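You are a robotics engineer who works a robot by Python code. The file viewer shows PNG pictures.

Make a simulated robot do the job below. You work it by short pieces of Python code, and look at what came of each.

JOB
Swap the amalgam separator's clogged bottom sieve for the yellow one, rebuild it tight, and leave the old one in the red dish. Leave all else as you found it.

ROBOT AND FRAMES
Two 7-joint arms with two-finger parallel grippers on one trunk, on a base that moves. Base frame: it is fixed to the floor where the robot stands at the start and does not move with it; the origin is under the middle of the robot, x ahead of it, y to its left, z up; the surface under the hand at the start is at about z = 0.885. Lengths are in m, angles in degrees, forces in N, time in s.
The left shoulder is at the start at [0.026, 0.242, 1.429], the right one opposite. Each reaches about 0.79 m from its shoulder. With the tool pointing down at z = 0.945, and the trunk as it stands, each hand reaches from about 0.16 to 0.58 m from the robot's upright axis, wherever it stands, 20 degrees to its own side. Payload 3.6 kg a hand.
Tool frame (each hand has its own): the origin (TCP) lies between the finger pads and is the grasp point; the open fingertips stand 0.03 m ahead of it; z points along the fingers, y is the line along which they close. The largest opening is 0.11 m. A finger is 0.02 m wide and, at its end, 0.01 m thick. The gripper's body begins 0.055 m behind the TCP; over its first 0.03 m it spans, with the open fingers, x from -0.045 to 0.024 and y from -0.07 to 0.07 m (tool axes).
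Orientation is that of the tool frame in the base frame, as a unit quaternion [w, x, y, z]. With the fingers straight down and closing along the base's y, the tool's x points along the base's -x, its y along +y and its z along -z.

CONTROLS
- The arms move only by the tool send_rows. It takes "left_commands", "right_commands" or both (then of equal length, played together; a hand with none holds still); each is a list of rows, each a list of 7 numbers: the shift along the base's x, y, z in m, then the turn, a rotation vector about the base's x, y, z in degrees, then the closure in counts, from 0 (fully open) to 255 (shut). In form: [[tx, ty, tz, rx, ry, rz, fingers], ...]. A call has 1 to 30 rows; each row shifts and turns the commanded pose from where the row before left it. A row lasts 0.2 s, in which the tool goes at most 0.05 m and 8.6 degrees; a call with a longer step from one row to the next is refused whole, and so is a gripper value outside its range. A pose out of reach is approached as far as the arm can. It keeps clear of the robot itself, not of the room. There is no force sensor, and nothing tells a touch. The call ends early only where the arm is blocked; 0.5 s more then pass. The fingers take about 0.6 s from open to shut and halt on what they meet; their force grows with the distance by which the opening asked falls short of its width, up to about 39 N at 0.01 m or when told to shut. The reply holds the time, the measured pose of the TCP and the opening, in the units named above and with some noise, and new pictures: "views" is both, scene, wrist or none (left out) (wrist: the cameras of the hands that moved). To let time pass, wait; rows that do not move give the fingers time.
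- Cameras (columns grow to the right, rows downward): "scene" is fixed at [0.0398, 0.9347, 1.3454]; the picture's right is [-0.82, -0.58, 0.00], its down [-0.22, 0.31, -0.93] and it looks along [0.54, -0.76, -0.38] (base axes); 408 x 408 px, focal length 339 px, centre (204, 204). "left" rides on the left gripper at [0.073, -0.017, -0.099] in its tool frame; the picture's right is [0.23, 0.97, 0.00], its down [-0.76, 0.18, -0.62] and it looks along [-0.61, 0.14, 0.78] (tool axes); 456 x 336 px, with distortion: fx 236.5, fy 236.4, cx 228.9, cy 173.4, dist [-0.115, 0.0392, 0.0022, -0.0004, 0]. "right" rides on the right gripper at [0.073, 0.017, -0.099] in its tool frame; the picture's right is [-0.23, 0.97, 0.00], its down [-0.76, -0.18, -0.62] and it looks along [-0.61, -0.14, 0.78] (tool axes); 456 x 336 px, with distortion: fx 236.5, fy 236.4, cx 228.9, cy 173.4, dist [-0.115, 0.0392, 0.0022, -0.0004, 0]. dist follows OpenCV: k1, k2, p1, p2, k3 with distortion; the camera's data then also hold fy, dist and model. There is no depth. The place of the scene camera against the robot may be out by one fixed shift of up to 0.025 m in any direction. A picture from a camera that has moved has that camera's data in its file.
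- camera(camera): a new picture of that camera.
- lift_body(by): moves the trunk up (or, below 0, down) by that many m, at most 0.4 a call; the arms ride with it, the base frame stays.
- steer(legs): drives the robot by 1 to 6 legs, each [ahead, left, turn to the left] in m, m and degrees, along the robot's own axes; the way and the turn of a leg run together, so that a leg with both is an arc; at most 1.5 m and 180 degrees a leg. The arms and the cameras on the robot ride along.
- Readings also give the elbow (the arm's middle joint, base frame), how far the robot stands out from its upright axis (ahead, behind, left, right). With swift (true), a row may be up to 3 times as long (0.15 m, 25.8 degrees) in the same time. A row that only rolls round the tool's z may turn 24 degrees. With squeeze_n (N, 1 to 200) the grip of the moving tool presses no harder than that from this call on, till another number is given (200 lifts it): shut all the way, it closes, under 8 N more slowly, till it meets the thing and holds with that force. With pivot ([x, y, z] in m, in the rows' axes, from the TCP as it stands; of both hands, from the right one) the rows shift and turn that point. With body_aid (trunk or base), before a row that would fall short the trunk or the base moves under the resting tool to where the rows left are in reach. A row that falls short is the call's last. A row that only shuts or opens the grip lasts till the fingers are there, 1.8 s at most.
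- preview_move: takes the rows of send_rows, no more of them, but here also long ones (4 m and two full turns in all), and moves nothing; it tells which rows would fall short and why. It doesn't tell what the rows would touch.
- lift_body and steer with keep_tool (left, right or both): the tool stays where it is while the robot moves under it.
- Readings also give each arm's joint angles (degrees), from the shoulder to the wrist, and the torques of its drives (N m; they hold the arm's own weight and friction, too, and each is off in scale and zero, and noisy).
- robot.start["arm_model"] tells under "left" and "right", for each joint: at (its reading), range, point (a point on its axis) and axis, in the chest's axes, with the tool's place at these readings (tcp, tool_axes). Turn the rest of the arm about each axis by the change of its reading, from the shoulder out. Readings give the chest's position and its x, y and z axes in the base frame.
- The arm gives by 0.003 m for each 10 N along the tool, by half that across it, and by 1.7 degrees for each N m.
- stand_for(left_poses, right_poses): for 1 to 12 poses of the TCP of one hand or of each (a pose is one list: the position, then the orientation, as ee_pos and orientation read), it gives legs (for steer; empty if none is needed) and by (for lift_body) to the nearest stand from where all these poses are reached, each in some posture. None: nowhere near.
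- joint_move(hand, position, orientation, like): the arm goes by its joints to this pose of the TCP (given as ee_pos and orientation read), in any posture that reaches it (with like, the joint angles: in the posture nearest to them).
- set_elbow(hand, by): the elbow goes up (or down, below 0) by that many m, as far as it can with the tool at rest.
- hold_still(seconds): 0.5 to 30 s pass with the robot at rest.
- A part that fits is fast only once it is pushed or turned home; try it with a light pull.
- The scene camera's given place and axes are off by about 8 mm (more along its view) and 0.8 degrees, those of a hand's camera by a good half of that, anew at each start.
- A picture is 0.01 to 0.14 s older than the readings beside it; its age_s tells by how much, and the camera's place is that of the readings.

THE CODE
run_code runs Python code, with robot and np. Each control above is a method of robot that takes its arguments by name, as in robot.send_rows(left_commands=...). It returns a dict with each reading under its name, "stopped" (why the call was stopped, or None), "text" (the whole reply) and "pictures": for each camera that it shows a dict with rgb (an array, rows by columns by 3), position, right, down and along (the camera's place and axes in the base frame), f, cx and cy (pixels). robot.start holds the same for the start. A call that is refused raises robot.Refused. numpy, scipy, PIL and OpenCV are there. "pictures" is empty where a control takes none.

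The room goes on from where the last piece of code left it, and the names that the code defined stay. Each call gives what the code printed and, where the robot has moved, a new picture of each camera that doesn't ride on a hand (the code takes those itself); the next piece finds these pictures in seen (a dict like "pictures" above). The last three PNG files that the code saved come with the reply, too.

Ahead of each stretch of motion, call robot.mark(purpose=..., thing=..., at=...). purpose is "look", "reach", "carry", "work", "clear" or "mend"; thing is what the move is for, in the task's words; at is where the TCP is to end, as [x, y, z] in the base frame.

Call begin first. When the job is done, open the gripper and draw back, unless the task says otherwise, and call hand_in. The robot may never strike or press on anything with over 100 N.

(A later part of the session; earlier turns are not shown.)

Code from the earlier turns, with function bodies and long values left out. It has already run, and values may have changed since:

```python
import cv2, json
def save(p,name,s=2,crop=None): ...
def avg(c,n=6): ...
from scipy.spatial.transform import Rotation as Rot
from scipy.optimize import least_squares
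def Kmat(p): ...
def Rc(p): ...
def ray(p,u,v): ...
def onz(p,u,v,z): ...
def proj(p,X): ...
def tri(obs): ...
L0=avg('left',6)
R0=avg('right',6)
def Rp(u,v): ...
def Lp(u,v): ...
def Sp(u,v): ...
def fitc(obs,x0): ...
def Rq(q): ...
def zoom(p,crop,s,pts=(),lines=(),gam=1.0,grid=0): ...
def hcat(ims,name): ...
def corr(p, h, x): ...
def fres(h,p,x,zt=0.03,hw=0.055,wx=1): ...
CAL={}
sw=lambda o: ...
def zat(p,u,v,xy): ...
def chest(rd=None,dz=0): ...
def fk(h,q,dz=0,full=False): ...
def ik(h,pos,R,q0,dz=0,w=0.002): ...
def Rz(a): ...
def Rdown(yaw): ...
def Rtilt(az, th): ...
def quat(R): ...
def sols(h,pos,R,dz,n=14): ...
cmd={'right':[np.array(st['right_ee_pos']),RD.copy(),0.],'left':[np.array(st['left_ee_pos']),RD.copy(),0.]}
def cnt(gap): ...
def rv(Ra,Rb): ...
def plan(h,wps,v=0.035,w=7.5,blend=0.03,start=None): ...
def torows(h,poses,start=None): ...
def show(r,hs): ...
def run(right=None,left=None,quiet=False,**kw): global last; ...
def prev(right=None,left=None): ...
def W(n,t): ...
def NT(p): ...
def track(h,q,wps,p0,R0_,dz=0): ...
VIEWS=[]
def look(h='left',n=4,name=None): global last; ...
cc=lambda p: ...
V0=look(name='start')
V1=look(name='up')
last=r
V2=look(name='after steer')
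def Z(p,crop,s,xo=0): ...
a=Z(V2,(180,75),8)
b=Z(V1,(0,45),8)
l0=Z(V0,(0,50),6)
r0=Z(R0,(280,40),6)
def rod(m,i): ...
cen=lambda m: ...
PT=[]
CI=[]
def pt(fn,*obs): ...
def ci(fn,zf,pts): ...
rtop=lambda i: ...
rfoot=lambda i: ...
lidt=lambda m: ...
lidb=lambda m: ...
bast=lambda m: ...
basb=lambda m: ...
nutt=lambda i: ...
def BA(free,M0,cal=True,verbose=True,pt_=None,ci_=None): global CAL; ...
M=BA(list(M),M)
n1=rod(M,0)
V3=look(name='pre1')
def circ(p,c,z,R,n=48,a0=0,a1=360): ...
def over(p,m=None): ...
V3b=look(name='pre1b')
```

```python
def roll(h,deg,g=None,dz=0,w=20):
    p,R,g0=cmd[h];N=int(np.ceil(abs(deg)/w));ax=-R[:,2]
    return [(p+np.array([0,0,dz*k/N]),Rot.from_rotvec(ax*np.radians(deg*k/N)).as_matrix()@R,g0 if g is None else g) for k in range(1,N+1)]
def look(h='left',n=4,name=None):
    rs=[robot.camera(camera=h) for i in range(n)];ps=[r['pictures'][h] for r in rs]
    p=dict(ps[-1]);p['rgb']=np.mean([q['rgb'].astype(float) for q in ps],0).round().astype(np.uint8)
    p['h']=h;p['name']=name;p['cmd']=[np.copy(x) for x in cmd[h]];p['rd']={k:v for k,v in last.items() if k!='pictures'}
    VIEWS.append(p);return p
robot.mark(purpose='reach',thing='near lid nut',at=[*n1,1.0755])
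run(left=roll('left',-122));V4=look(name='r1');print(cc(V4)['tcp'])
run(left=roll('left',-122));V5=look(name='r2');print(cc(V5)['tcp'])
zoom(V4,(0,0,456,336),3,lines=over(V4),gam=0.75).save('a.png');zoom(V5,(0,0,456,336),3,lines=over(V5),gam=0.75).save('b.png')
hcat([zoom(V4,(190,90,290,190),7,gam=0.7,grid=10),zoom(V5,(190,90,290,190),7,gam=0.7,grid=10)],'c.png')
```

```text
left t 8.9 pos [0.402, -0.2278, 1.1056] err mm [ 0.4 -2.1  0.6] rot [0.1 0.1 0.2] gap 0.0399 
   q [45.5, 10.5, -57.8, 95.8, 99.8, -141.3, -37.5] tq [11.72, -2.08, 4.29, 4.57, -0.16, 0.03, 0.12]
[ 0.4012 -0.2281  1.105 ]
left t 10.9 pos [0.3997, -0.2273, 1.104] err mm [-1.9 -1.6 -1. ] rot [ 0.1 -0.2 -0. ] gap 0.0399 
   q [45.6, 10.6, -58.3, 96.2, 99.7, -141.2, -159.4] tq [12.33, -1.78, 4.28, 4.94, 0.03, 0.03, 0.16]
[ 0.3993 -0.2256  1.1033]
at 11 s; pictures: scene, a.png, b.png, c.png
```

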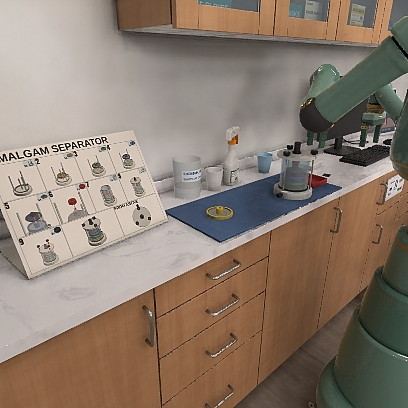

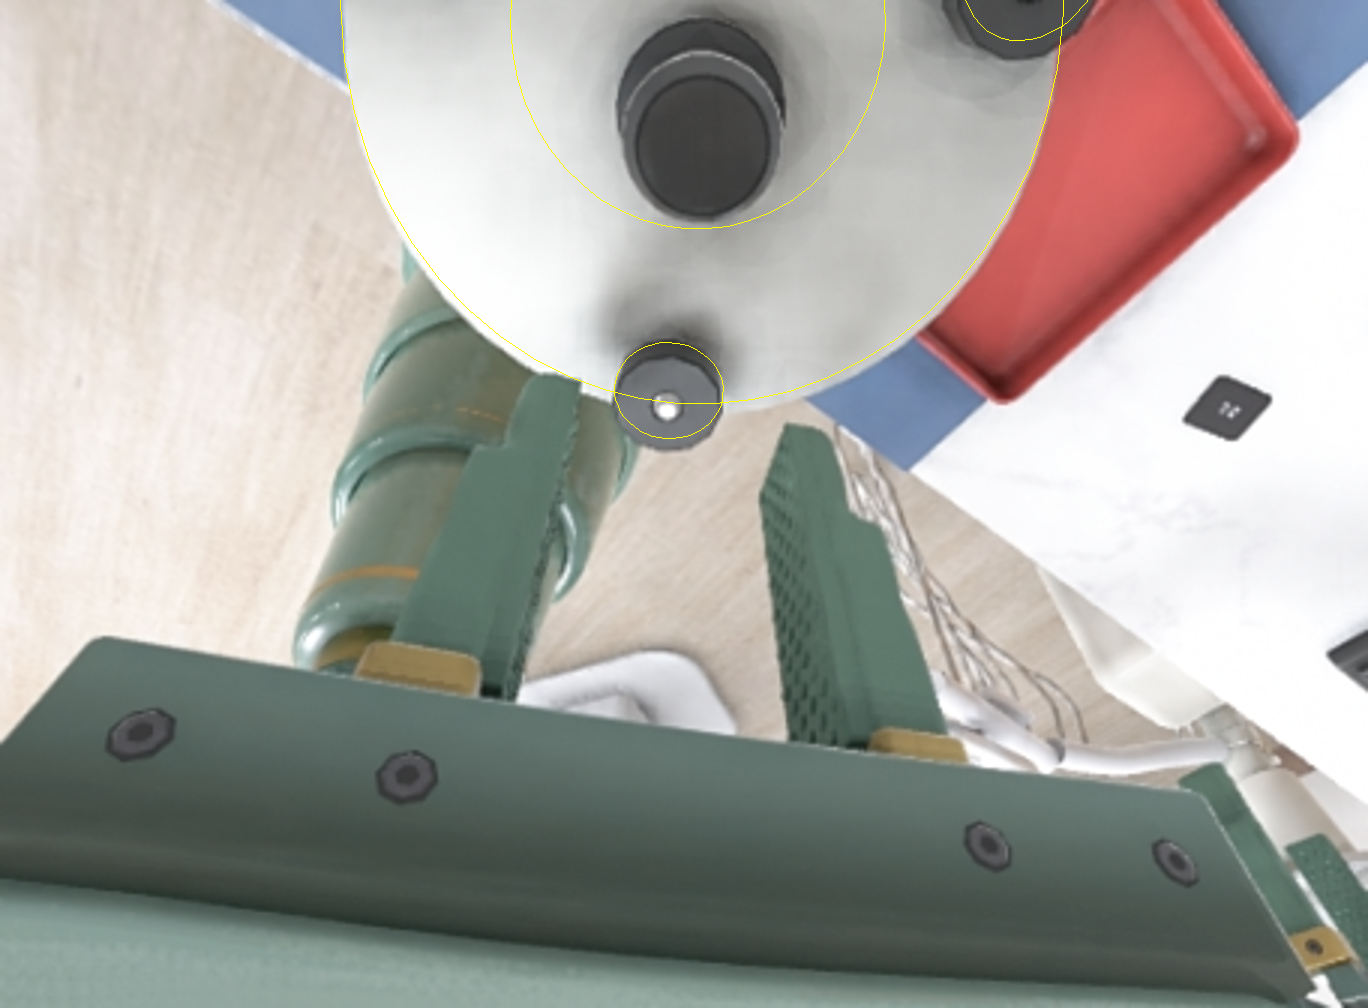

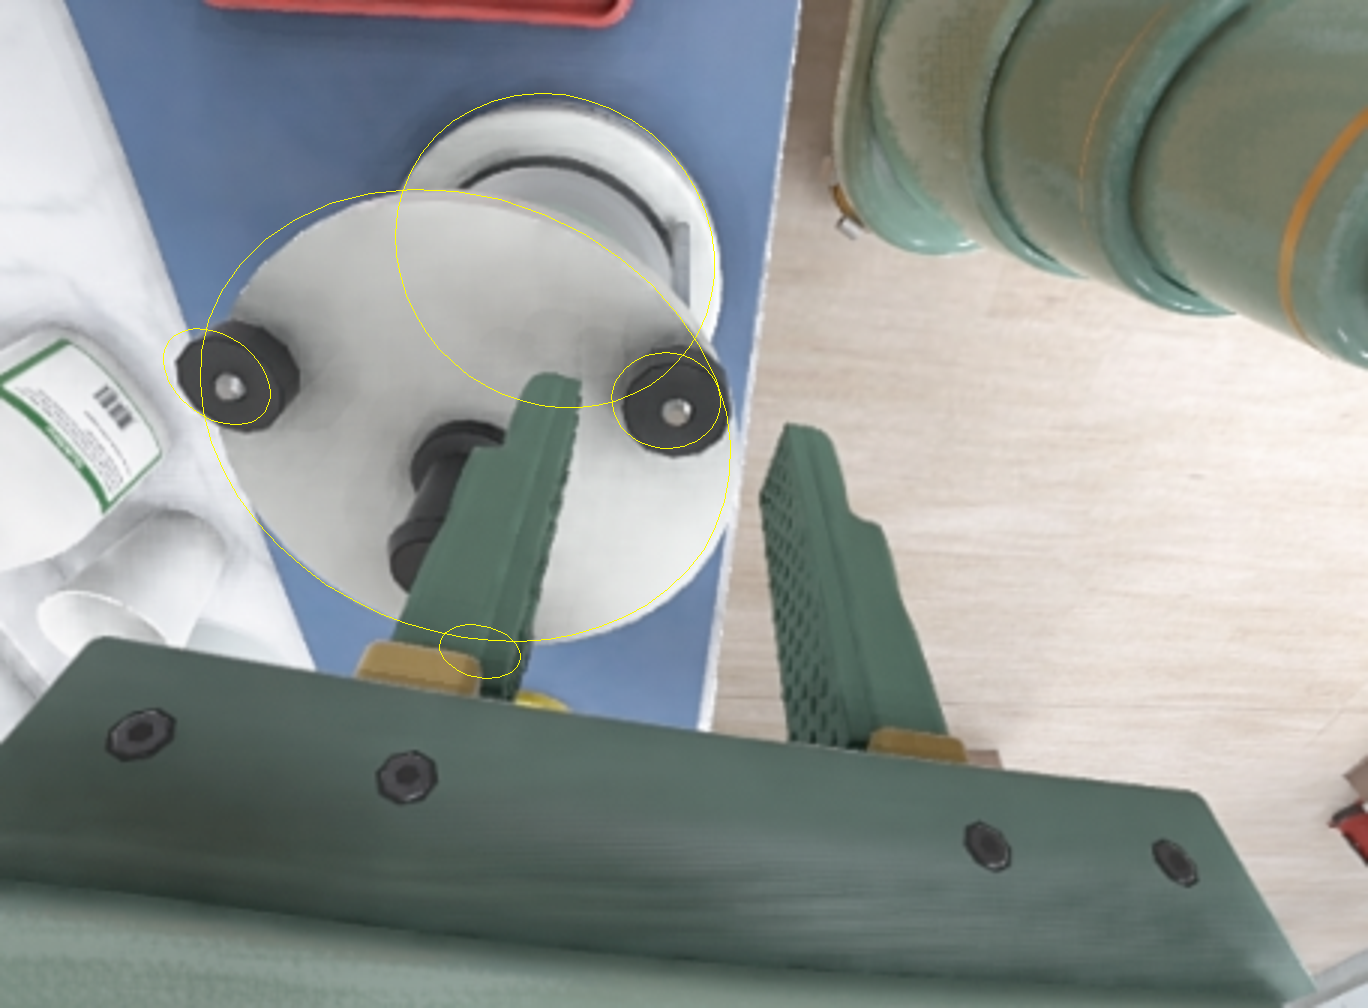

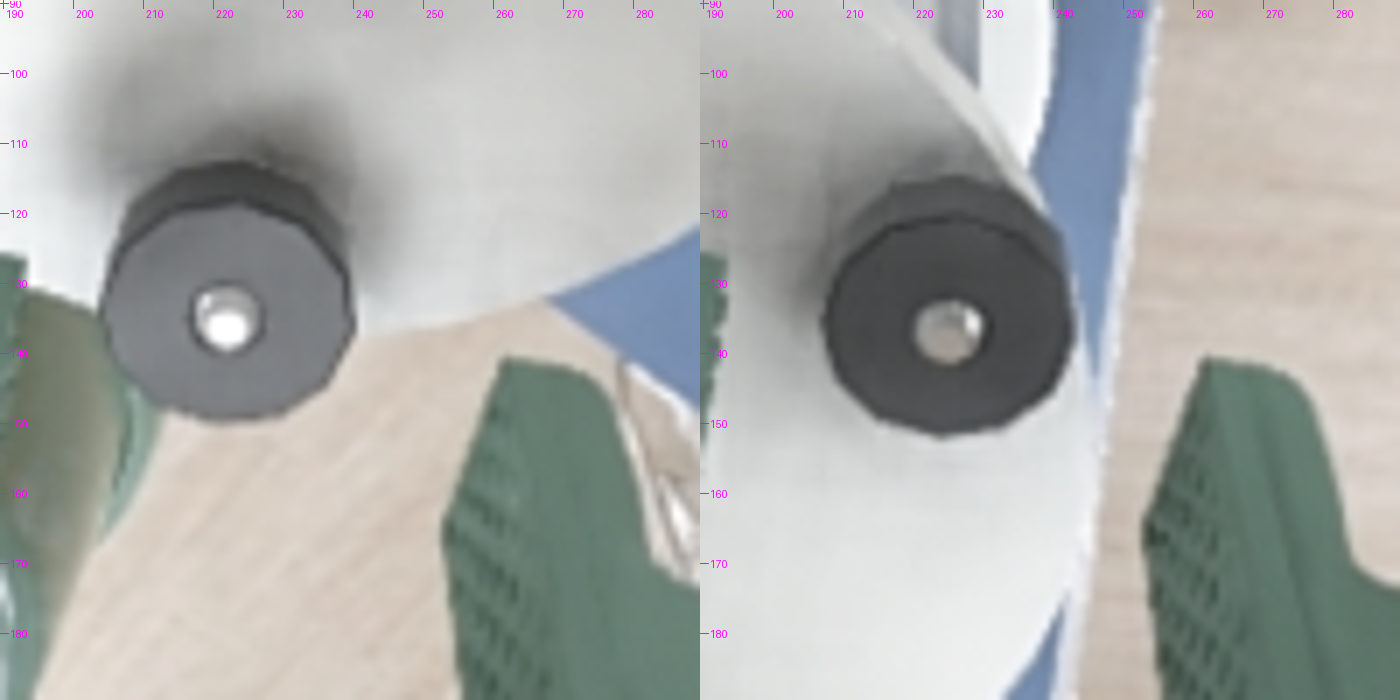

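```python
from scipy.ndimage import map_coordinates,gaussian_filter
c3=Z(V3b,(190,90),7,700);c4=Z(V4,(190,90),7);c5=Z(V5,(190,90),7,700);f4=Z(V4,(0,0),3);f5=Z(V5,(0,0),3)
ci(nutt(0),c3,[(825,280),(1078,285),(950,172),(950,398)]);ci(nutt(0),c4,[(102,315),(356,320),(228,200),(228,424)]);ci(nutt(0),c5,[(822,325),(1076,328),(948,218),(945,437)])
pt(rtop(0),c3(950,299),c4(227,328),c5(947,340));pt(rtop(2),f5(229,388))
ci(nutt(2),f5,[(177,365),(250,432),(195,412)]);ci(nutt(2),f4,[(1015,59),(965,40)])
pt(lambda m:np.r_[cen(m),m['zin']],f4(701,145))
def snap(p,fn,a0,a1,n,rng=4,m=None,thr=4,sign=0):
    q=cc(p);c,z,R_=fn(m or M);im=gaussian_filter(p['rgb'].astype(float),(0.6,0.6,0));out=[]
    for an in np.radians(np.linspace(a0,a1,n)):
        d=np.array([np.cos(an),np.sin(an)]);uv=proj(q,[np.r_[c+d*R_,z],np.r_[c+d*R_+1e-4*np.array([-d[1],d[0]]),z],np.r_[c+d*(R_+1e-4),z]])
        tg=uv[1]-uv[0];tg/=np.linalg.norm(tg);nr=np.array([tg[1],-tg[0]]);nr*=np.sign(nr@(uv[2]-uv[0]))
        if not(5<uv[0,0]<450 and 5<uv[0,1]<330): continue
        s=np.arange(-rng,rng+.01,0.1);P=uv[0]+s[:,None]*nr
        v=np.stack([map_coordinates(im[...,k],[P[:,1],P[:,0]],order=3,prefilter=False) for k in range(3)],1);g=np.gradient(v,0.1,axis=0)
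        gg=np.linalg.norm(g,axis=1) if not sign else sign*g.sum(1)/1.73
        i=gg.argmax()
        if gg[i]>thr and 0<i<len(s)-1: out.append((p,*P[i]))
    return out
new=[(lidt,snap(V3b,lidt,-100,-60,4)+snap(V3b,lidt,5,55,5)+snap(V3b,lidt,100,112,2)),
     (lidt,snap(V4,lidt,95,180,7)+snap(V4,lidt,215,290,7)),
     (lidt,snap(V5,lidt,-20,20,4,6)+snap(V5,lidt,95,170,6)),
     (basb,snap(V3b,basb,85,190,7)),(basb,snap(V5,basb,215,290,6,5))]
ims=[zoom(p,(50,0,400,230),3,pts=[o[1:] for _,l in new for o in l if o[0] is p],gam=0.8) for p in(V3b,V4,V5)]
for i,im in enumerate(ims): im.save('abc'[i]+'.png')
```

```text
at 11 s; pictures: a.png, b.png, c.png
```

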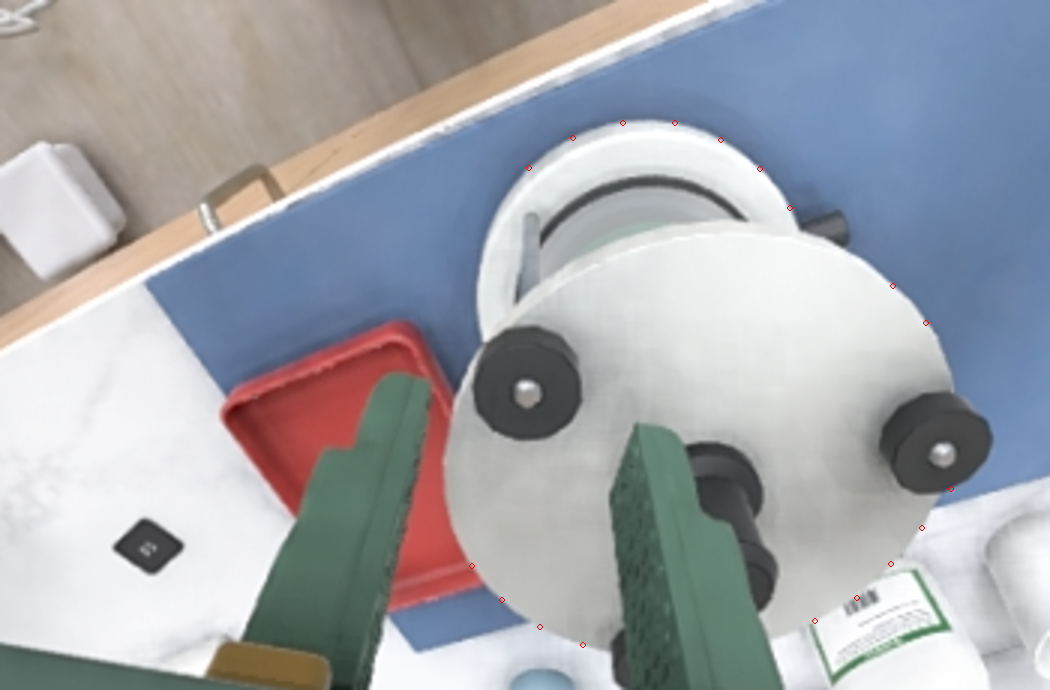

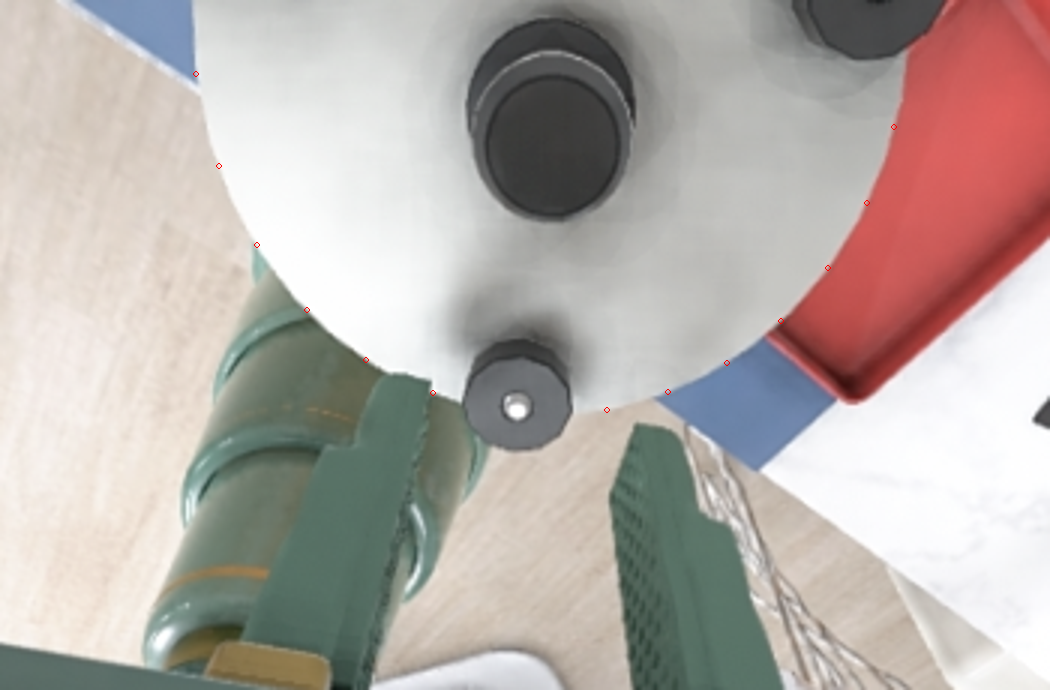

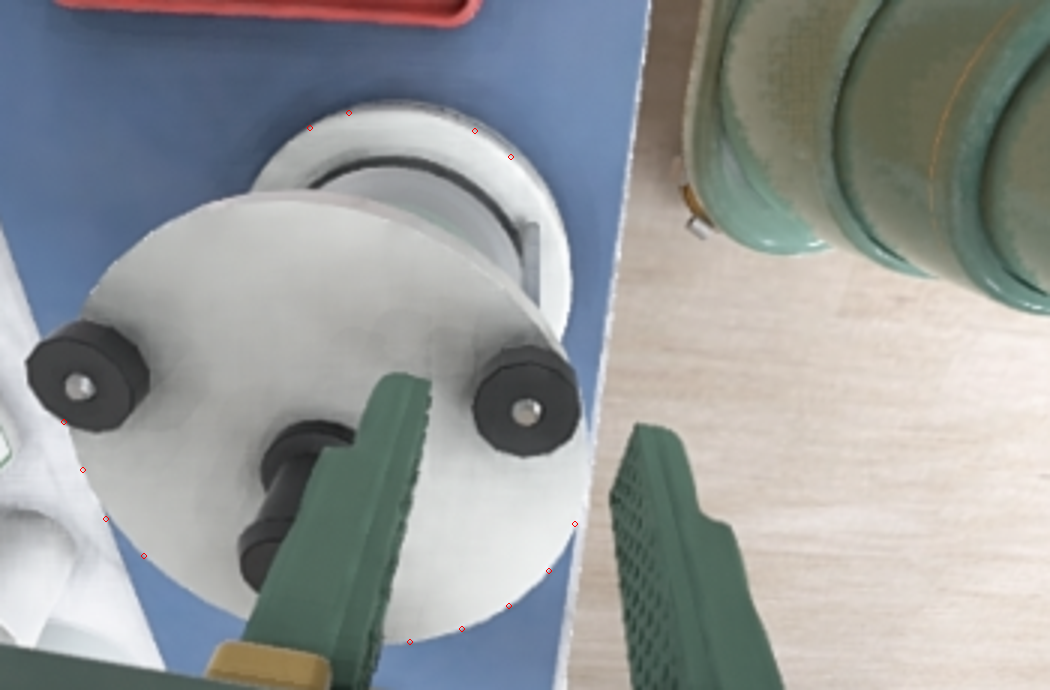

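```python
for fn,l in new[:4]:
    for o in l: CI.append((fn,o))
g3=Z(V3b,(50,0),3);g5=Z(V5,(50,0),3);f2=Z(V2,(0,0),2.5);fr=Z(R0,(0,0),2.5)
pt(rtop(1),g3(943,457));pt(rfoot(0),g3(531,218),g5(530,228))
M.update(tx=0.425,ty=-0.525,tz=0.889,m1x=0.325,m1y=-0.388,m2x=0.584,m2y=-0.45,zm=0.892)
pt(lambda m:np.array([m['tx'],m['ty'],m['tz']]),g3(148,546),f4(1228,408),f2(144,271),fr(267,362))
pt(lambda m:np.array([m['m1x'],m['m1y'],m['zm']]),g3(146,284),f4(910,470),f2(293,102),fr(442,88))
pt(lambda m:np.array([m['m2x'],m['m2y'],m['zm']]),g3(415,651),f2(307,451),fr(492,541))
import inspect
POSE_SD=[1.,1.,1.,.1,.1,.1]
def BA(free,M0,cal=True,verbose=True,pt_=None,ci_=None):
    global CAL,QS
    P_=PT if pt_ is None else pt_;C_=CI if ci_ is None else ci_
    vs=list({id(o[0]):o[0] for _,o in P_+C_}.values());idx={id(v):i for i,v in enumerate(vs)};nf=len(free)
    und={}
    for _,(p,u,v) in C_: und[(id(p),u,v)]=Rc(p).T@ray(p,u,v)
    def un(x):
        m=dict(M0);m.update(zip(free,x[:nf]));cal_={'left':x[nf:nf+6],'right':x[nf+6:nf+12]} if cal else CAL
        qs=[]
        for i,v in enumerate(vs):
            q=corr(v,v['h'],cal_[v['h']]);d=x[nf+12+6*i:nf+18+6*i];dR=Rot.from_rotvec(np.radians(d[3:])).as_matrix()
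            q['position']=q['tcp']+dR@(q['position']-q['tcp'])+d[:3]/1000;q['d']=d
            for k in('right','down','along'): q[k]=dR@q[k]
            qs.append(q)
        return m,cal_,qs
    def f(x,parts=False):
        m,cal_,qs=un(x);r1=[];r2=[]
        for fn,(p,u,v) in P_: r1+=list(proj(qs[idx[id(p)]],fn(m))[0]-[u,v])
        for fn,(p,u,v) in C_:
            q=qs[idx[id(p)]];c,z,R_=fn(m);r=Rc(q)@und[(id(p),u,v)];o=q['position'];X=o+r*(z-o[2])/r[2];d=X[:2]-c;d/=np.linalg.norm(d)
            Y=np.r_[c+d*R_,z]-o;nn=np.cross(Y,[-d[1],d[0],0]);r2.append(236*(r@nn)/np.linalg.norm(nn))
        r3=np.r_[fres('left',L0,cal_['left']),fres('right',R0,cal_['right'])]
        if parts: return np.array(r1),np.array(r2),r3
        return np.r_[np.array(r1)/0.5,np.array(r2)/0.5,r3/0.8,x[nf:nf+12]/np.array([3,3,5,.4,.4,.4]*2),x[nf+12:]/np.tile(POSE_SD,len(vs))]
    x0=np.r_[[M0[k] for k in free],CAL['left'],CAL['right'],np.zeros(6*len(vs))]
    r=least_squares(f,x0,x_scale='jac',loss='soft_l1',f_scale=2,max_nfev=15);m,cal_,qs=un(r.x);QS=qs
    sd=np.sqrt(np.diag(np.linalg.pinv(r.jac.T@r.jac)))
    if cal: CAL=cal_
    if verbose:
        print(' '.join('%s %.4f(%.1f)'%(k,m[k],sd[i]*1000) for i,k in enumerate(free)));print('cal',CAL,sd[nf:nf+6])
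        print('rms',[float(np.sqrt(np.mean(p**2)).round(2)) if len(p) else 0 for p in f(r.x,True)],'pts',f(r.x,True)[0].round(1))
        for q in qs: print(q.get('name'),q['d'].round(2),'cam',q['tcp'],'fit',q['tcp']+q['d'][:3]/1000,'rd',q['rd']['left_ee_pos'] if 'rd' in q else '')
    return m
M=BA(list(M),M)
print(rod(M,0))
```

```text
cx 0.4562(0.6) cy -0.2089(0.6) phi 196.7025(178.6) Rr 0.0583(0.3) zrod 1.0594(0.8) zbt 0.9172(1.2) zbb 0.8946(1.4) Rb 0.0686(0.3) zlt 1.0447(0.8) zlb 1.0339(0.9) Rl 0.0682(0.3) zin 1.0825(1.1) Rn 0.0121(0.1) znt 1.0582(0.8) yx 0.5701(2.6) yy 0.1061(1.6) yz 0.9147(2.5) tx 0.4278(1.2) ty -0.5274(2.3) tz 0.8841(2.5) m1x 0.3259(0.8) m1y -0.3874(1.2) m2x 0.5869(2.1) m2y -0.4490(1.7) zm 0.8907(2.1)
cal {'left': array([ 2.7967, -5.1705,  4.4393,  0.0149, -0.06  , -0.1019]), 'right': array([-4.5885,  1.4119,  6.1342, -0.2381,  0.6671,  0.2652])} [0.3638 0.3722 0.5028 0.1027 0.1163 0.1184]
rms [0.38, 0.44, 0.69] pts [-0.   0.3  0.2 -0.3 -0.1  0.1  0.1  0.1  0.3  0.4  0.1 -0.3  0.2 -0.8 -0.4 -0.3  0.3 -0.6 -0.1 -0.4  0.2 -0.1 -0.1 -0.3  0.   0.4  0.2 -0.4  0.2 -0.9 -0.
 -0.4 -0.6  0.5  0.2  0.6  0.2  0.1  0.5  0.2  0.5  0.3  0.3  0.1  0.2  0.2  0.2 -0.1 -0.1 -0.2 -0.2 -0.7 -0.9  0.3  0.   0.7 -0.3  0.6  0.7  0.6  0.1 -0.3
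 -0.4 -0.5]
after steer [-0.02 -0.72 -0.69  0.08 -0.01 -0.02] cam [ 0.3532 -0.2269  1.1692] fit [ 0.3532 -0.2276  1.1685] rd 
None [-0.39  1.42  0.81  0.04 -0.04  0.02] cam [ 0.3745 -0.3452  1.0586] fit [ 0.3741 -0.3438  1.0594] rd 
up [ 0.   -0.83  0.91 -0.05  0.01  0.01] cam [0.3477 0.0216 1.1684] fit [0.3477 0.0208 1.1693] rd 
start [ 0.11  0.06 -0.03  0.01  0.    0.02] cam [0.3483 0.0187 1.0964] fit [0.3484 0.0188 1.0964] rd 
pre1b [-1.35  1.13 -1.28 -0.    0.03  0.01] cam [ 0.4031 -0.2281  1.1064] fit [ 0.4017 -0.2269  1.1051] rd 
r1 [ 0.83  0.65 -0.26  0.04  0.01 -0.07] cam [ 0.4012 -0.2281  1.105 ] fit [ 0.402  -0.2274  1.1048] rd [0.402, -0.2278, 1.1056]
r2 [ 0.69 -1.89  0.46  0.04  0.01  0.04] cam [ 0.3993 -0.2256  1.1033] fit [ 0.4    -0.2275  1.1038] rd [0.3997, -0.2273, 1.104]
[ 0.4004 -0.2257]
at 11 s; pictures: none, as the robot has not moved
```

```python
def cc(p):
    q=corr(p,p['h'],CAL[p['h']])
    if 'rd' in p:
        d=np.array(p.get('fix',p['rd'][p['h']+'_ee_pos']))-q['tcp'];q['tcp']=q['tcp']+d;q['position']=q['position']+d
    return q
def grip(h,g,n=1): return [(cmd[h][0].copy(),cmd[h][1].copy(),g)]*n
OFF=np.array([0.4016-0.4011,-0.2257+0.2273,0.0004])   # command minus true place
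n0=rod(M,0)
robot.mark(purpose='reach',thing='near lid nut',at=[*n0,1.077])
run(left=plan('left',[(np.r_[n0,1.077]+OFF+[0.0005,0,0.0005],None,None)],v=0.012))
V6=look(name='at nut0')
zoom(V6,(130,60,330,220),6,lines=over(V6),gam=0.7,grid=10).save('a.png')
q=cc(V6);print('fingertip z',q['tcp'][2]-0.03)
```

```text
left t 11.9 pos [0.4018, -0.2255, 1.0776] err mm [ 0.4 -1.4 -0.3] rot [ 0.2 -0.   0.1] gap 0.0399 
   q [41.1, 9.3, -55.8, 93.6, 91.9, -138.3, -165.7] tq [11.31, -2.33, 3.92, 5.3, -0.08, 0.09, 0.18]
fingertip z 1.0475999999999999
at 12 s; pictures: scene, a.png
```

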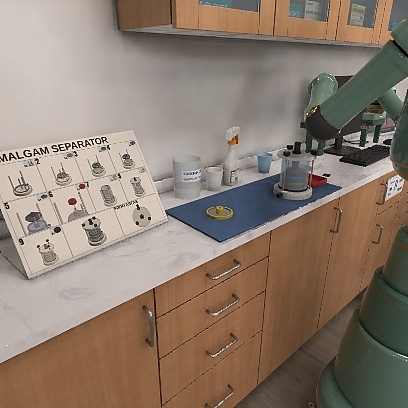

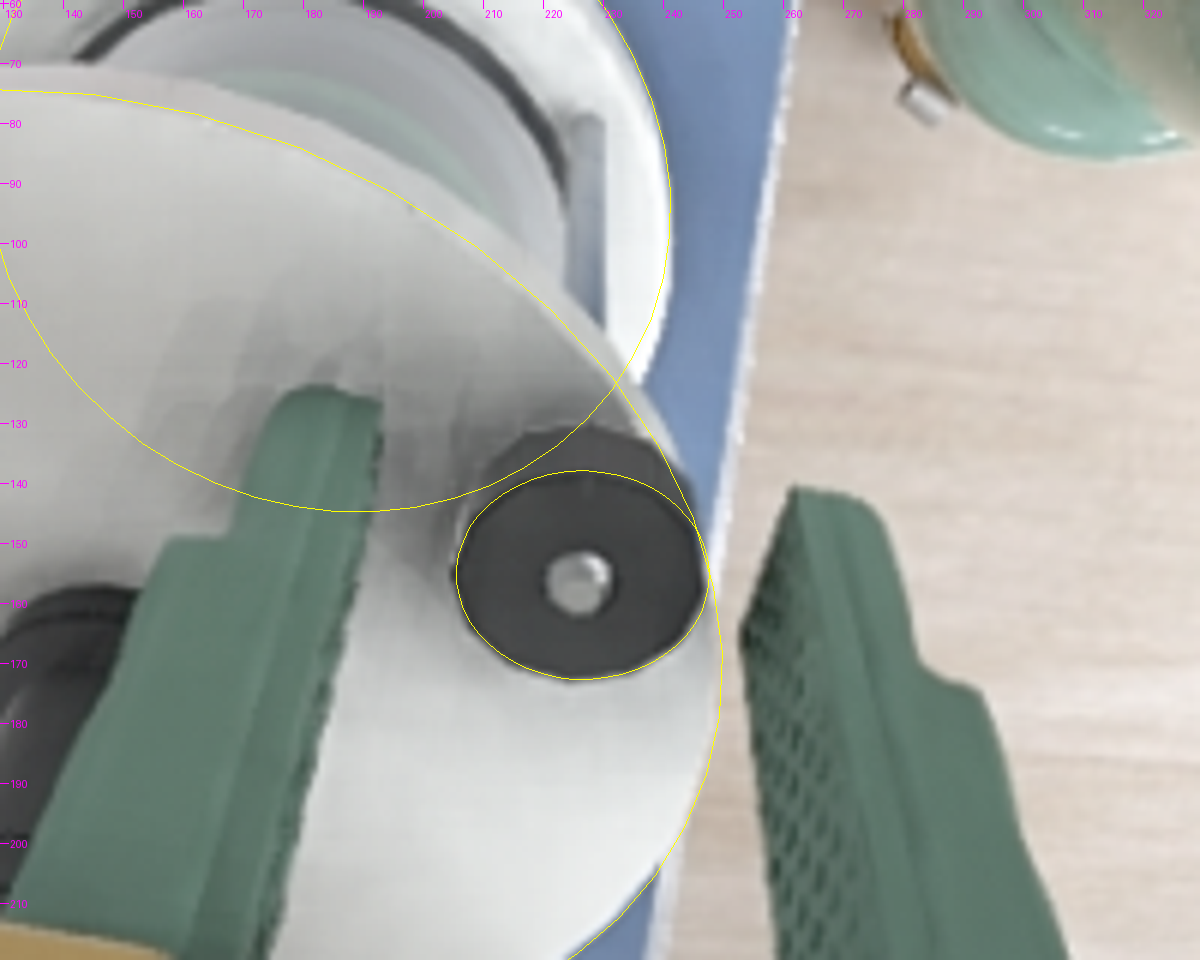

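```python
robot.mark(purpose='work',thing='near lid nut: unscrew',at=[*n0,1.077])
p,R,g=cmd['left'];p=p+[-0.0009,0,0]
run(left=[(p,R,g),(p,R,255)])
V7=look(name='grip0')
run(left=roll('left',40,dz=0.0002,w=8))
V8=look(name='turn40')
hcat([zoom(v,(130,40,300,220),4.5,lines=over(v),gam=0.7,grid=10) for v in(V7,V8)],'a.png')
```

```text
left t 12.6 pos [0.3996, -0.2269, 1.0781] err mm [-0.9 -2.8  0.2] rot [ 0.2 -0.   0.1] gap 0.0236 
   q [41.1, 9.3, -56.1, 93.9, 92.2, -138.5, -165.2] tq [11.23, -3.38, 3.42, 4.75, 0.08, 0.29, 0.08]
left t 14.2 pos [0.3997, -0.2268, 1.0781] err mm [-0.8 -2.7  0. ] rot [0.1 0.2 0.1] gap 0.0236 
   q [41.8, 10.0, -57.1, 93.9, 92.3, -136.9, -125.7] tq [10.11, -2.88, 3.31, 4.91, 0.25, 0.05, 0.18]
at 14 s; pictures: scene, a.png
```

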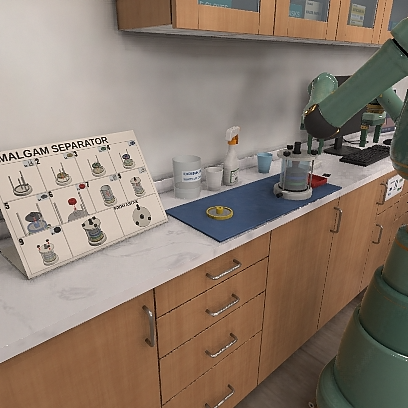

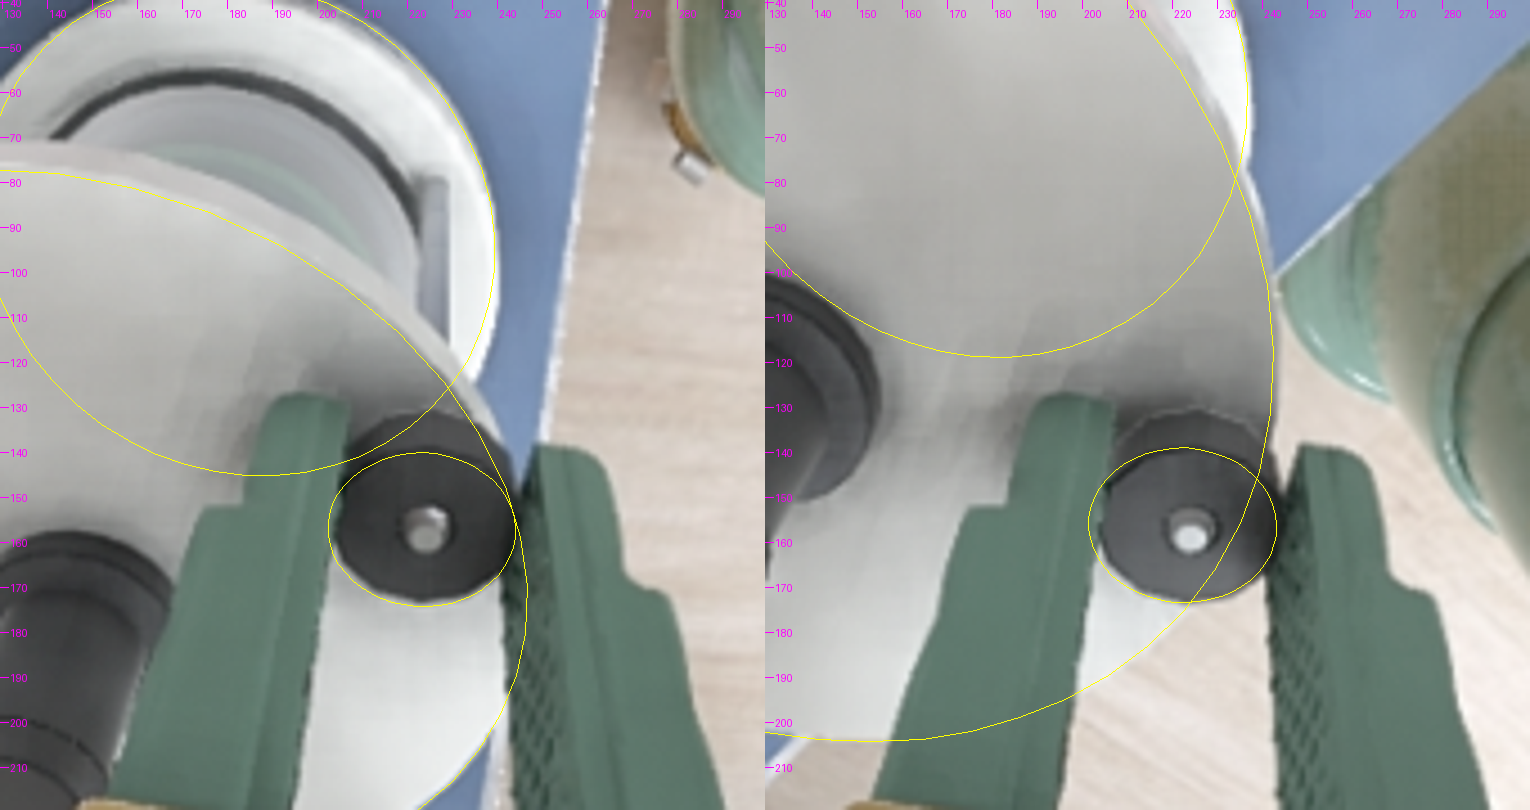

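```python
try:
    run(left=roll('left',288,dz=0.0012,w=18))
except robot.Refused as e:
    print('refused',e)
V9=look(name='turn328')
hcat([zoom(v,(180,110,270,200),8,gam=0.6,grid=10) for v in(V7,V9)],'a.png');zoom(V9,(0,0,456,336),3,lines=over(V9),gam=0.75).save('b.png')
```

```text
left t 17.8 pos [0.3996, -0.2261, 1.0791] err mm [-0.9 -2.  -0.2] rot [ 0.1  0.1 -0.1] gap 0.0236 
   q [46.6, 12.7, -63.5, 94.0, 93.8, -129.9, 161.9] tq [12.79, -1.8, 4.84, 4.9, -0.18, -0.18, 0.11]
at 18 s; pictures: scene, a.png, b.png
```

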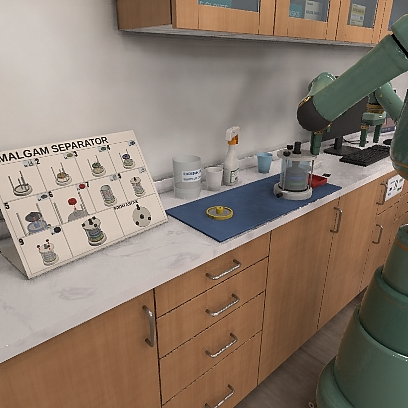

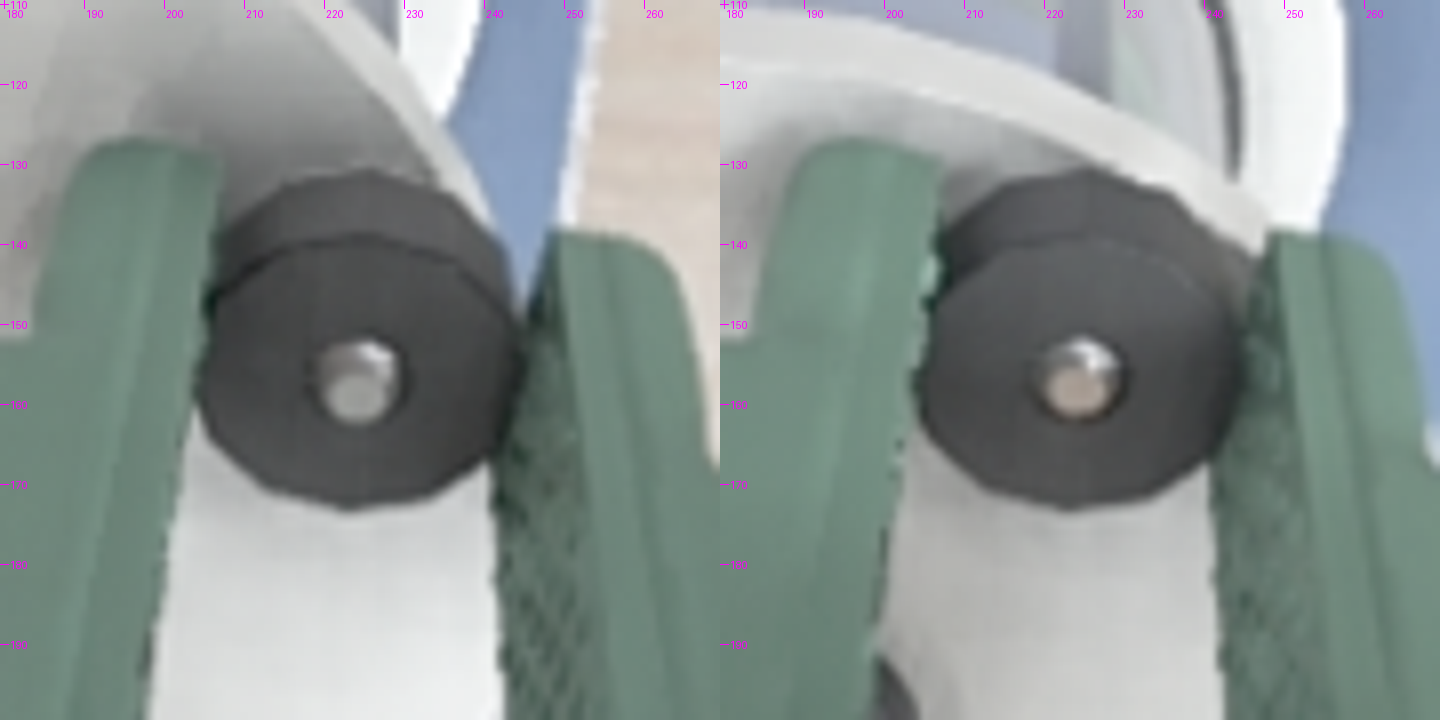

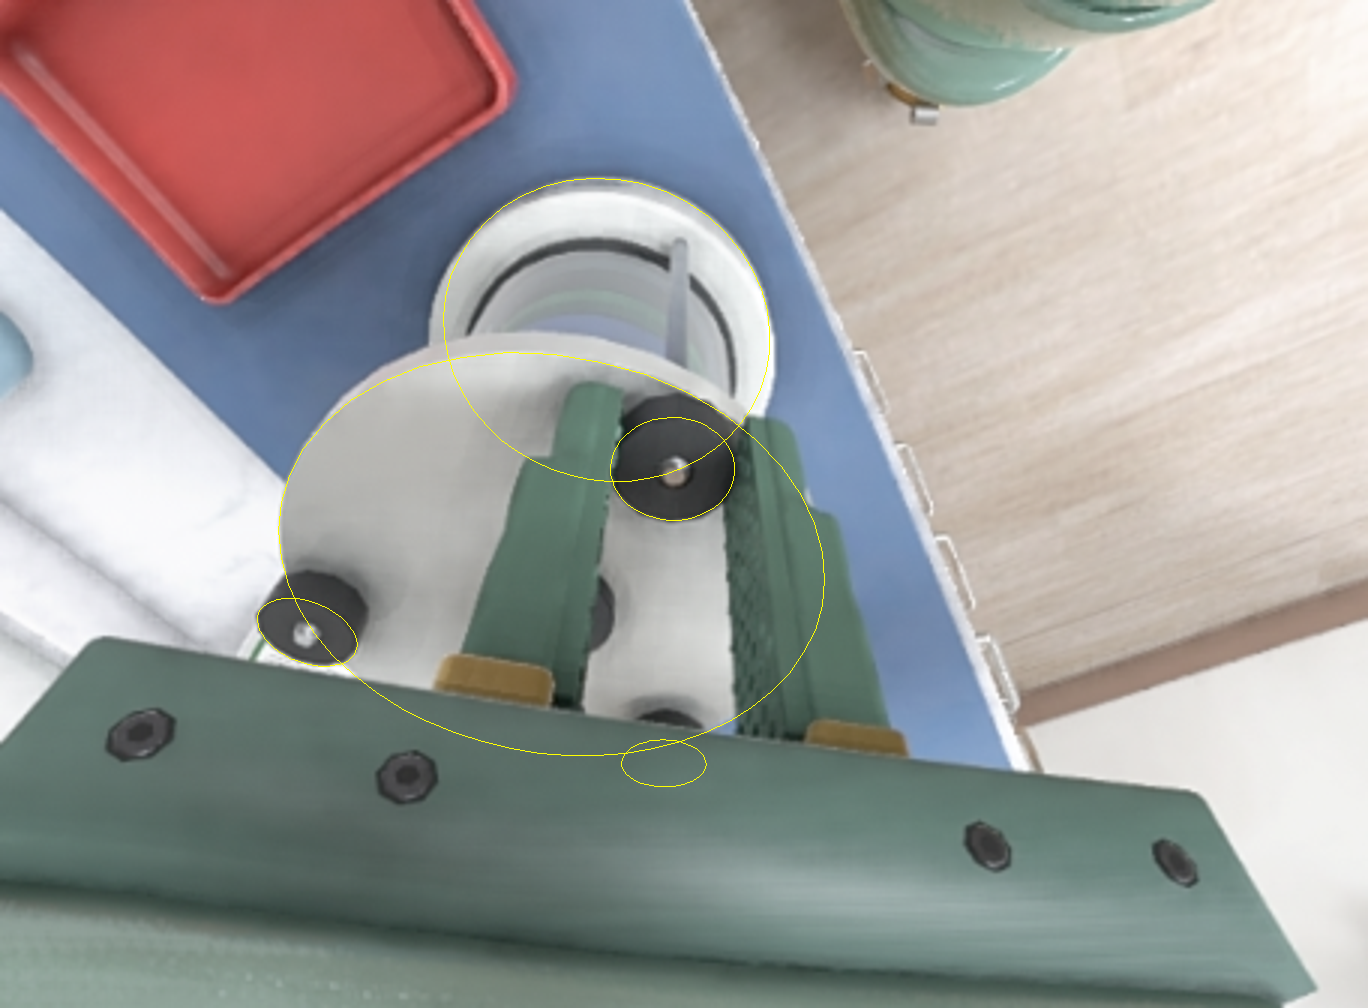

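```python
p,R,g=cmd['left']
run(left=[(p+[0,0,0.003],R,g)])
V10=look(name='pull')
hcat([zoom(v,(180,90,270,200),8,gam=0.6,grid=10) for v in(V9,V10)],'a.png')
```

```text
left t 18.2 pos [0.3993, -0.2257, 1.0791] err mm [-1.2 -1.6 -3.2] rot [ 0.1  0.1 -0.4] gap 0.0236 
   q [46.6, 12.9, -63.6, 94.4, 93.9, -129.9, 162.0] tq [15.62, -2.87, 6.53, 6.03, 0.03, -0.44, 0.21]
at 18 s; pictures: scene, a.png
```

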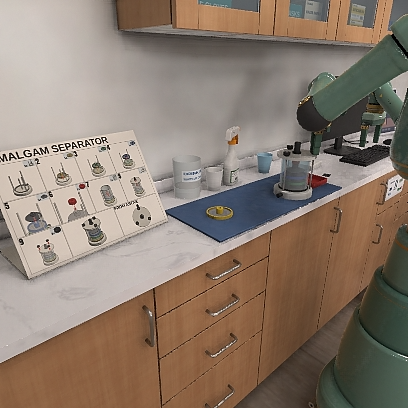

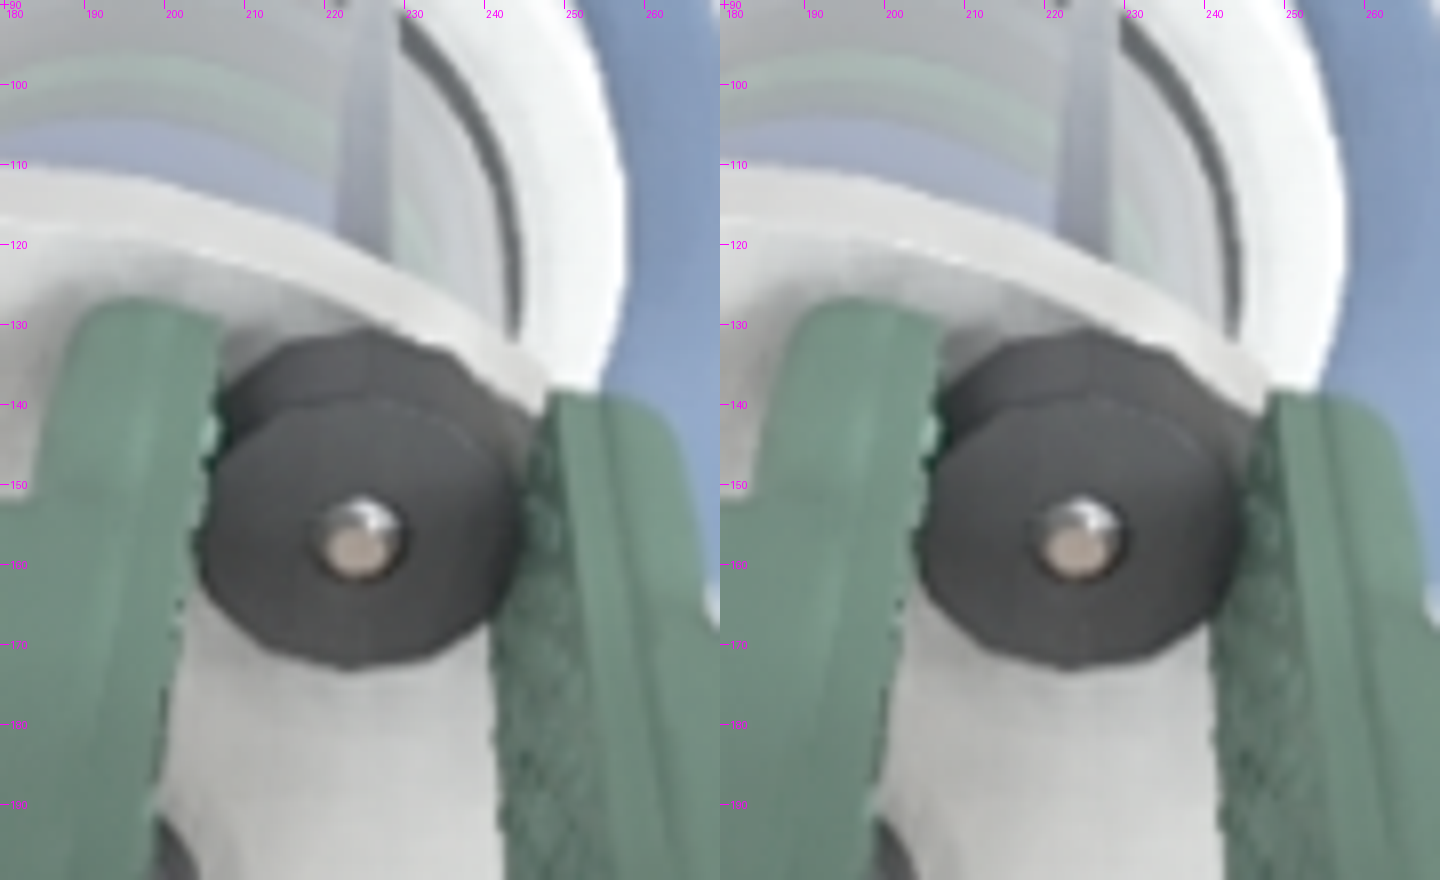

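```python
GO=cnt(0.036)
def rewind(deg,z=None,go=None):
    h='left';go=go or GO
    p,R,g=cmd[h];ps=[]
    if z is not None: p=np.r_[p[:2],z];ps.append((p,R,g))
    ps.append((p,R,go))
    N=int(np.ceil(abs(deg)/23.6))
    ps+=[(p,Rot.from_rotvec(-R[:,2]*np.radians(deg*k/N)).as_matrix()@R,go) for k in range(1,N+1)]
    ps+=[ps[-1],(p,ps[-1][1],255)]
    return ps
def stroke(deg,dz0,dz1,w=22):
    p,R,g=cmd['left'];N=int(np.ceil(abs(deg)/w))
    return [(p+[0,0,dz0*min(1,k/4)+dz1*k/N],Rot.from_rotvec(-R[:,2]*np.radians(deg*k/N)).as_matrix()@R,g) for k in range(1,N+1)]
zc=cmd['left'][0][2]-0.003
run(left=rewind(-330,zc))
try: run(left=stroke(330,0.002,0.001))
except robot.Refused as e: print(e)
V11=look(name='s2')
hcat([zoom(v,(180,90,270,200),8,gam=0.6,grid=10) for v in(V9,V11)],'a.png')
```

```text
left t 22.8 pos [0.3993, -0.2273, 1.0798] err mm [-1.2 -3.2  0.5] rot [0.1 0.1 0.2] gap 0.0222 
   q [40.5, 9.0, -55.3, 94.1, 92.3, -139.4, -166.9] tq [11.52, -3.17, 3.76, 4.64, -0.21, 0.04, 0.11]
left t 26.3 pos [0.3989, -0.2277, 1.0813] err mm [-1.6 -3.6 -1. ] rot [0.  0.4 0.3] gap 0.0222 
   q [48.4, 13.4, -65.6, 94.2, 94.8, -127.9, 162.5] tq [14.5, -2.03, 6.07, 5.06, -0.72, -0.3, 0.16]
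at 26 s; pictures: scene, a.png
```

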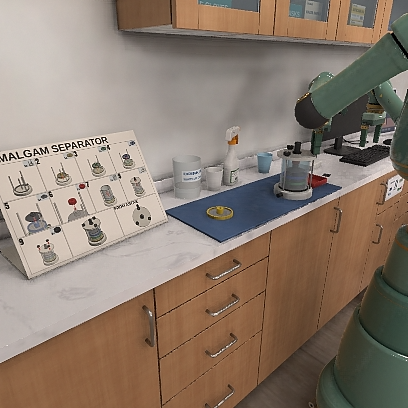

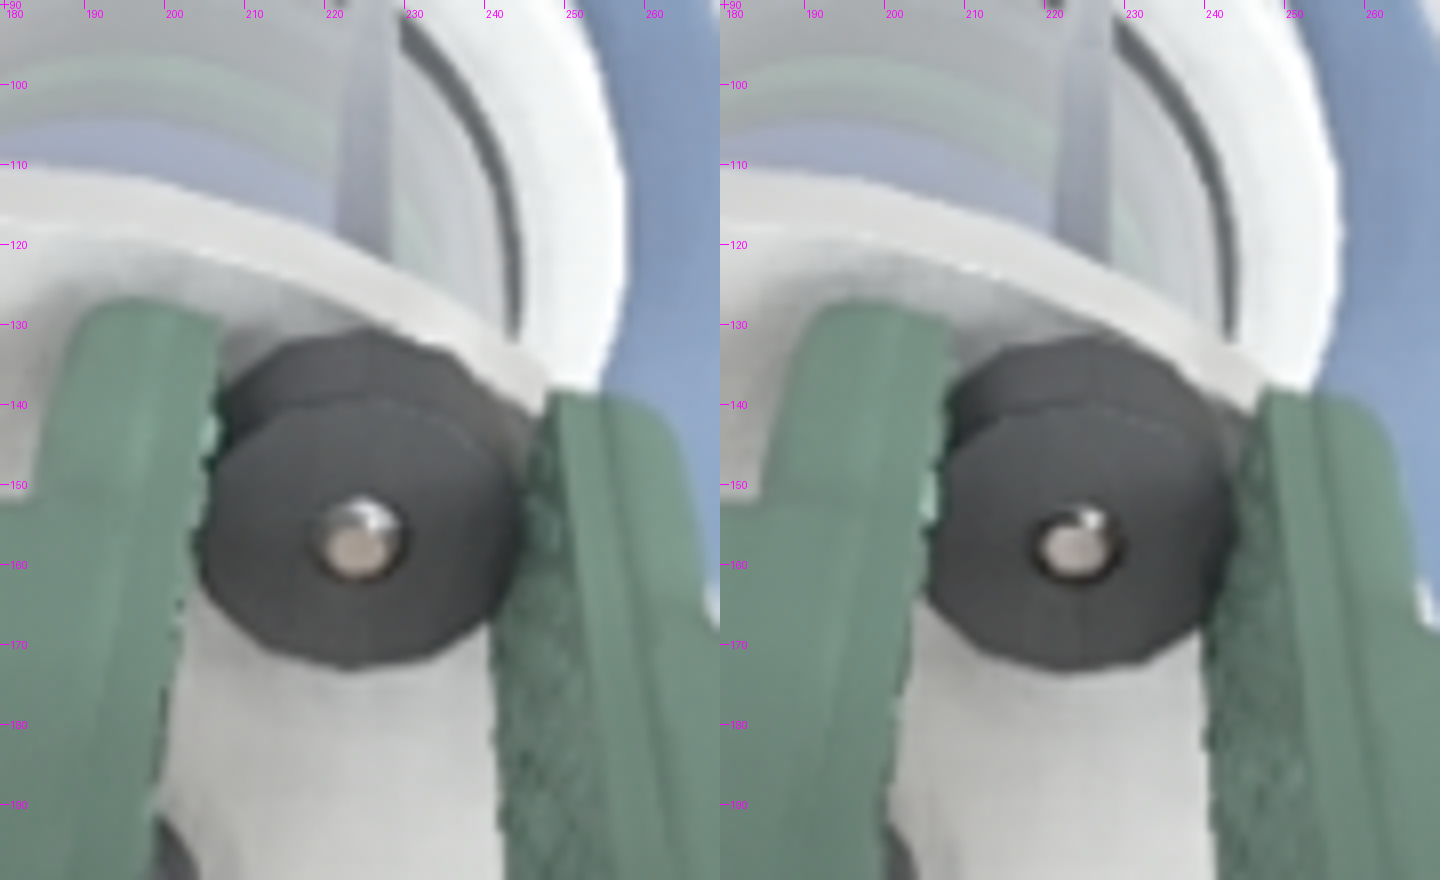

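```python
def shift(pa,pb,box):
    u0,v0,u1,v1=box;g=lambda p:gaussian_filter(p['rgb'].astype(np.float32).mean(2),0.7)
    A=g(pa)[v0:v1,u0:u1].copy();B=g(pb);Wm=np.float32([[1,0,u0],[0,1,v0]])
    c,Wm=cv2.findTransformECC(A,B,Wm,cv2.MOTION_TRANSLATION,(3,100,1e-6),None,1)
    return (Wm[:,2]-[u0,v0]).round(2),round(c,3)
for nm,b in dict(dish=(120,5,180,50),dish2=(45,70,105,110),base=(150,52,255,105),lid=(80,180,130,215),floor=(280,115,340,230),fing=(130,210,200,240)).items(): print(nm,shift(V9,V11,b))
print(corr(V9,'left',CAL['left'])['tcp'],corr(V11,'left',CAL['left'])['tcp'],np.degrees(rv(cc(V9)['Rt'],cc(V11)['Rt'])))
```

```text
dish (array([-0.62,  1.46]), 0.984)
dish2 (array([0.24, 1.  ]), 0.987)
base (array([-0.37,  0.86]), 0.997)
lid (array([ 0.75, -0.73]), 0.999)
floor (array([-0.73,  0.52]), 0.994)
fing (array([1.18, 0.08]), 0.99)
[ 0.4013 -0.2254  1.0787] [ 0.3998 -0.2255  1.0802] [-0.0247  0.0807  0.4853]
at 26 s; pictures: none, as the robot has not moved
```

```python
zc=cmd['left'][0][2]-0.002
r0_=run(left=rewind(-329,zc))
r1_=run(left=stroke(330,0.0025,0.0012))
V12=look(name='s3')
hcat([zoom(v,(180,90,270,200),8,gam=0.6,grid=10) for v in(V11,V12)],'a.png')
```

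```text
left t 30.6 pos [0.3997, -0.2262, 1.0811] err mm [-0.8 -2.1  0.8] rot [-0.   0.3 -0.3] gap 0.0235 
   q [41.1, 9.4, -55.7, 94.2, 92.9, -139.0, -166.2] tq [12.08, -3.24, 3.97, 4.94, -0.06, 0.07, 0.15]
left t 34.1 pos [0.4002, -0.227, 1.0814] err mm [-0.3 -2.9 -2.6] rot [0.1 0.3 0.2] gap 0.0236 
   q [50.4, 14.2, -67.9, 94.2, 95.5, -125.7, 163.3] tq [16.12, -2.74, 7.29, 5.06, -0.36, -0.13, 0.17]
at 34 s; pictures: scene, a.png
```

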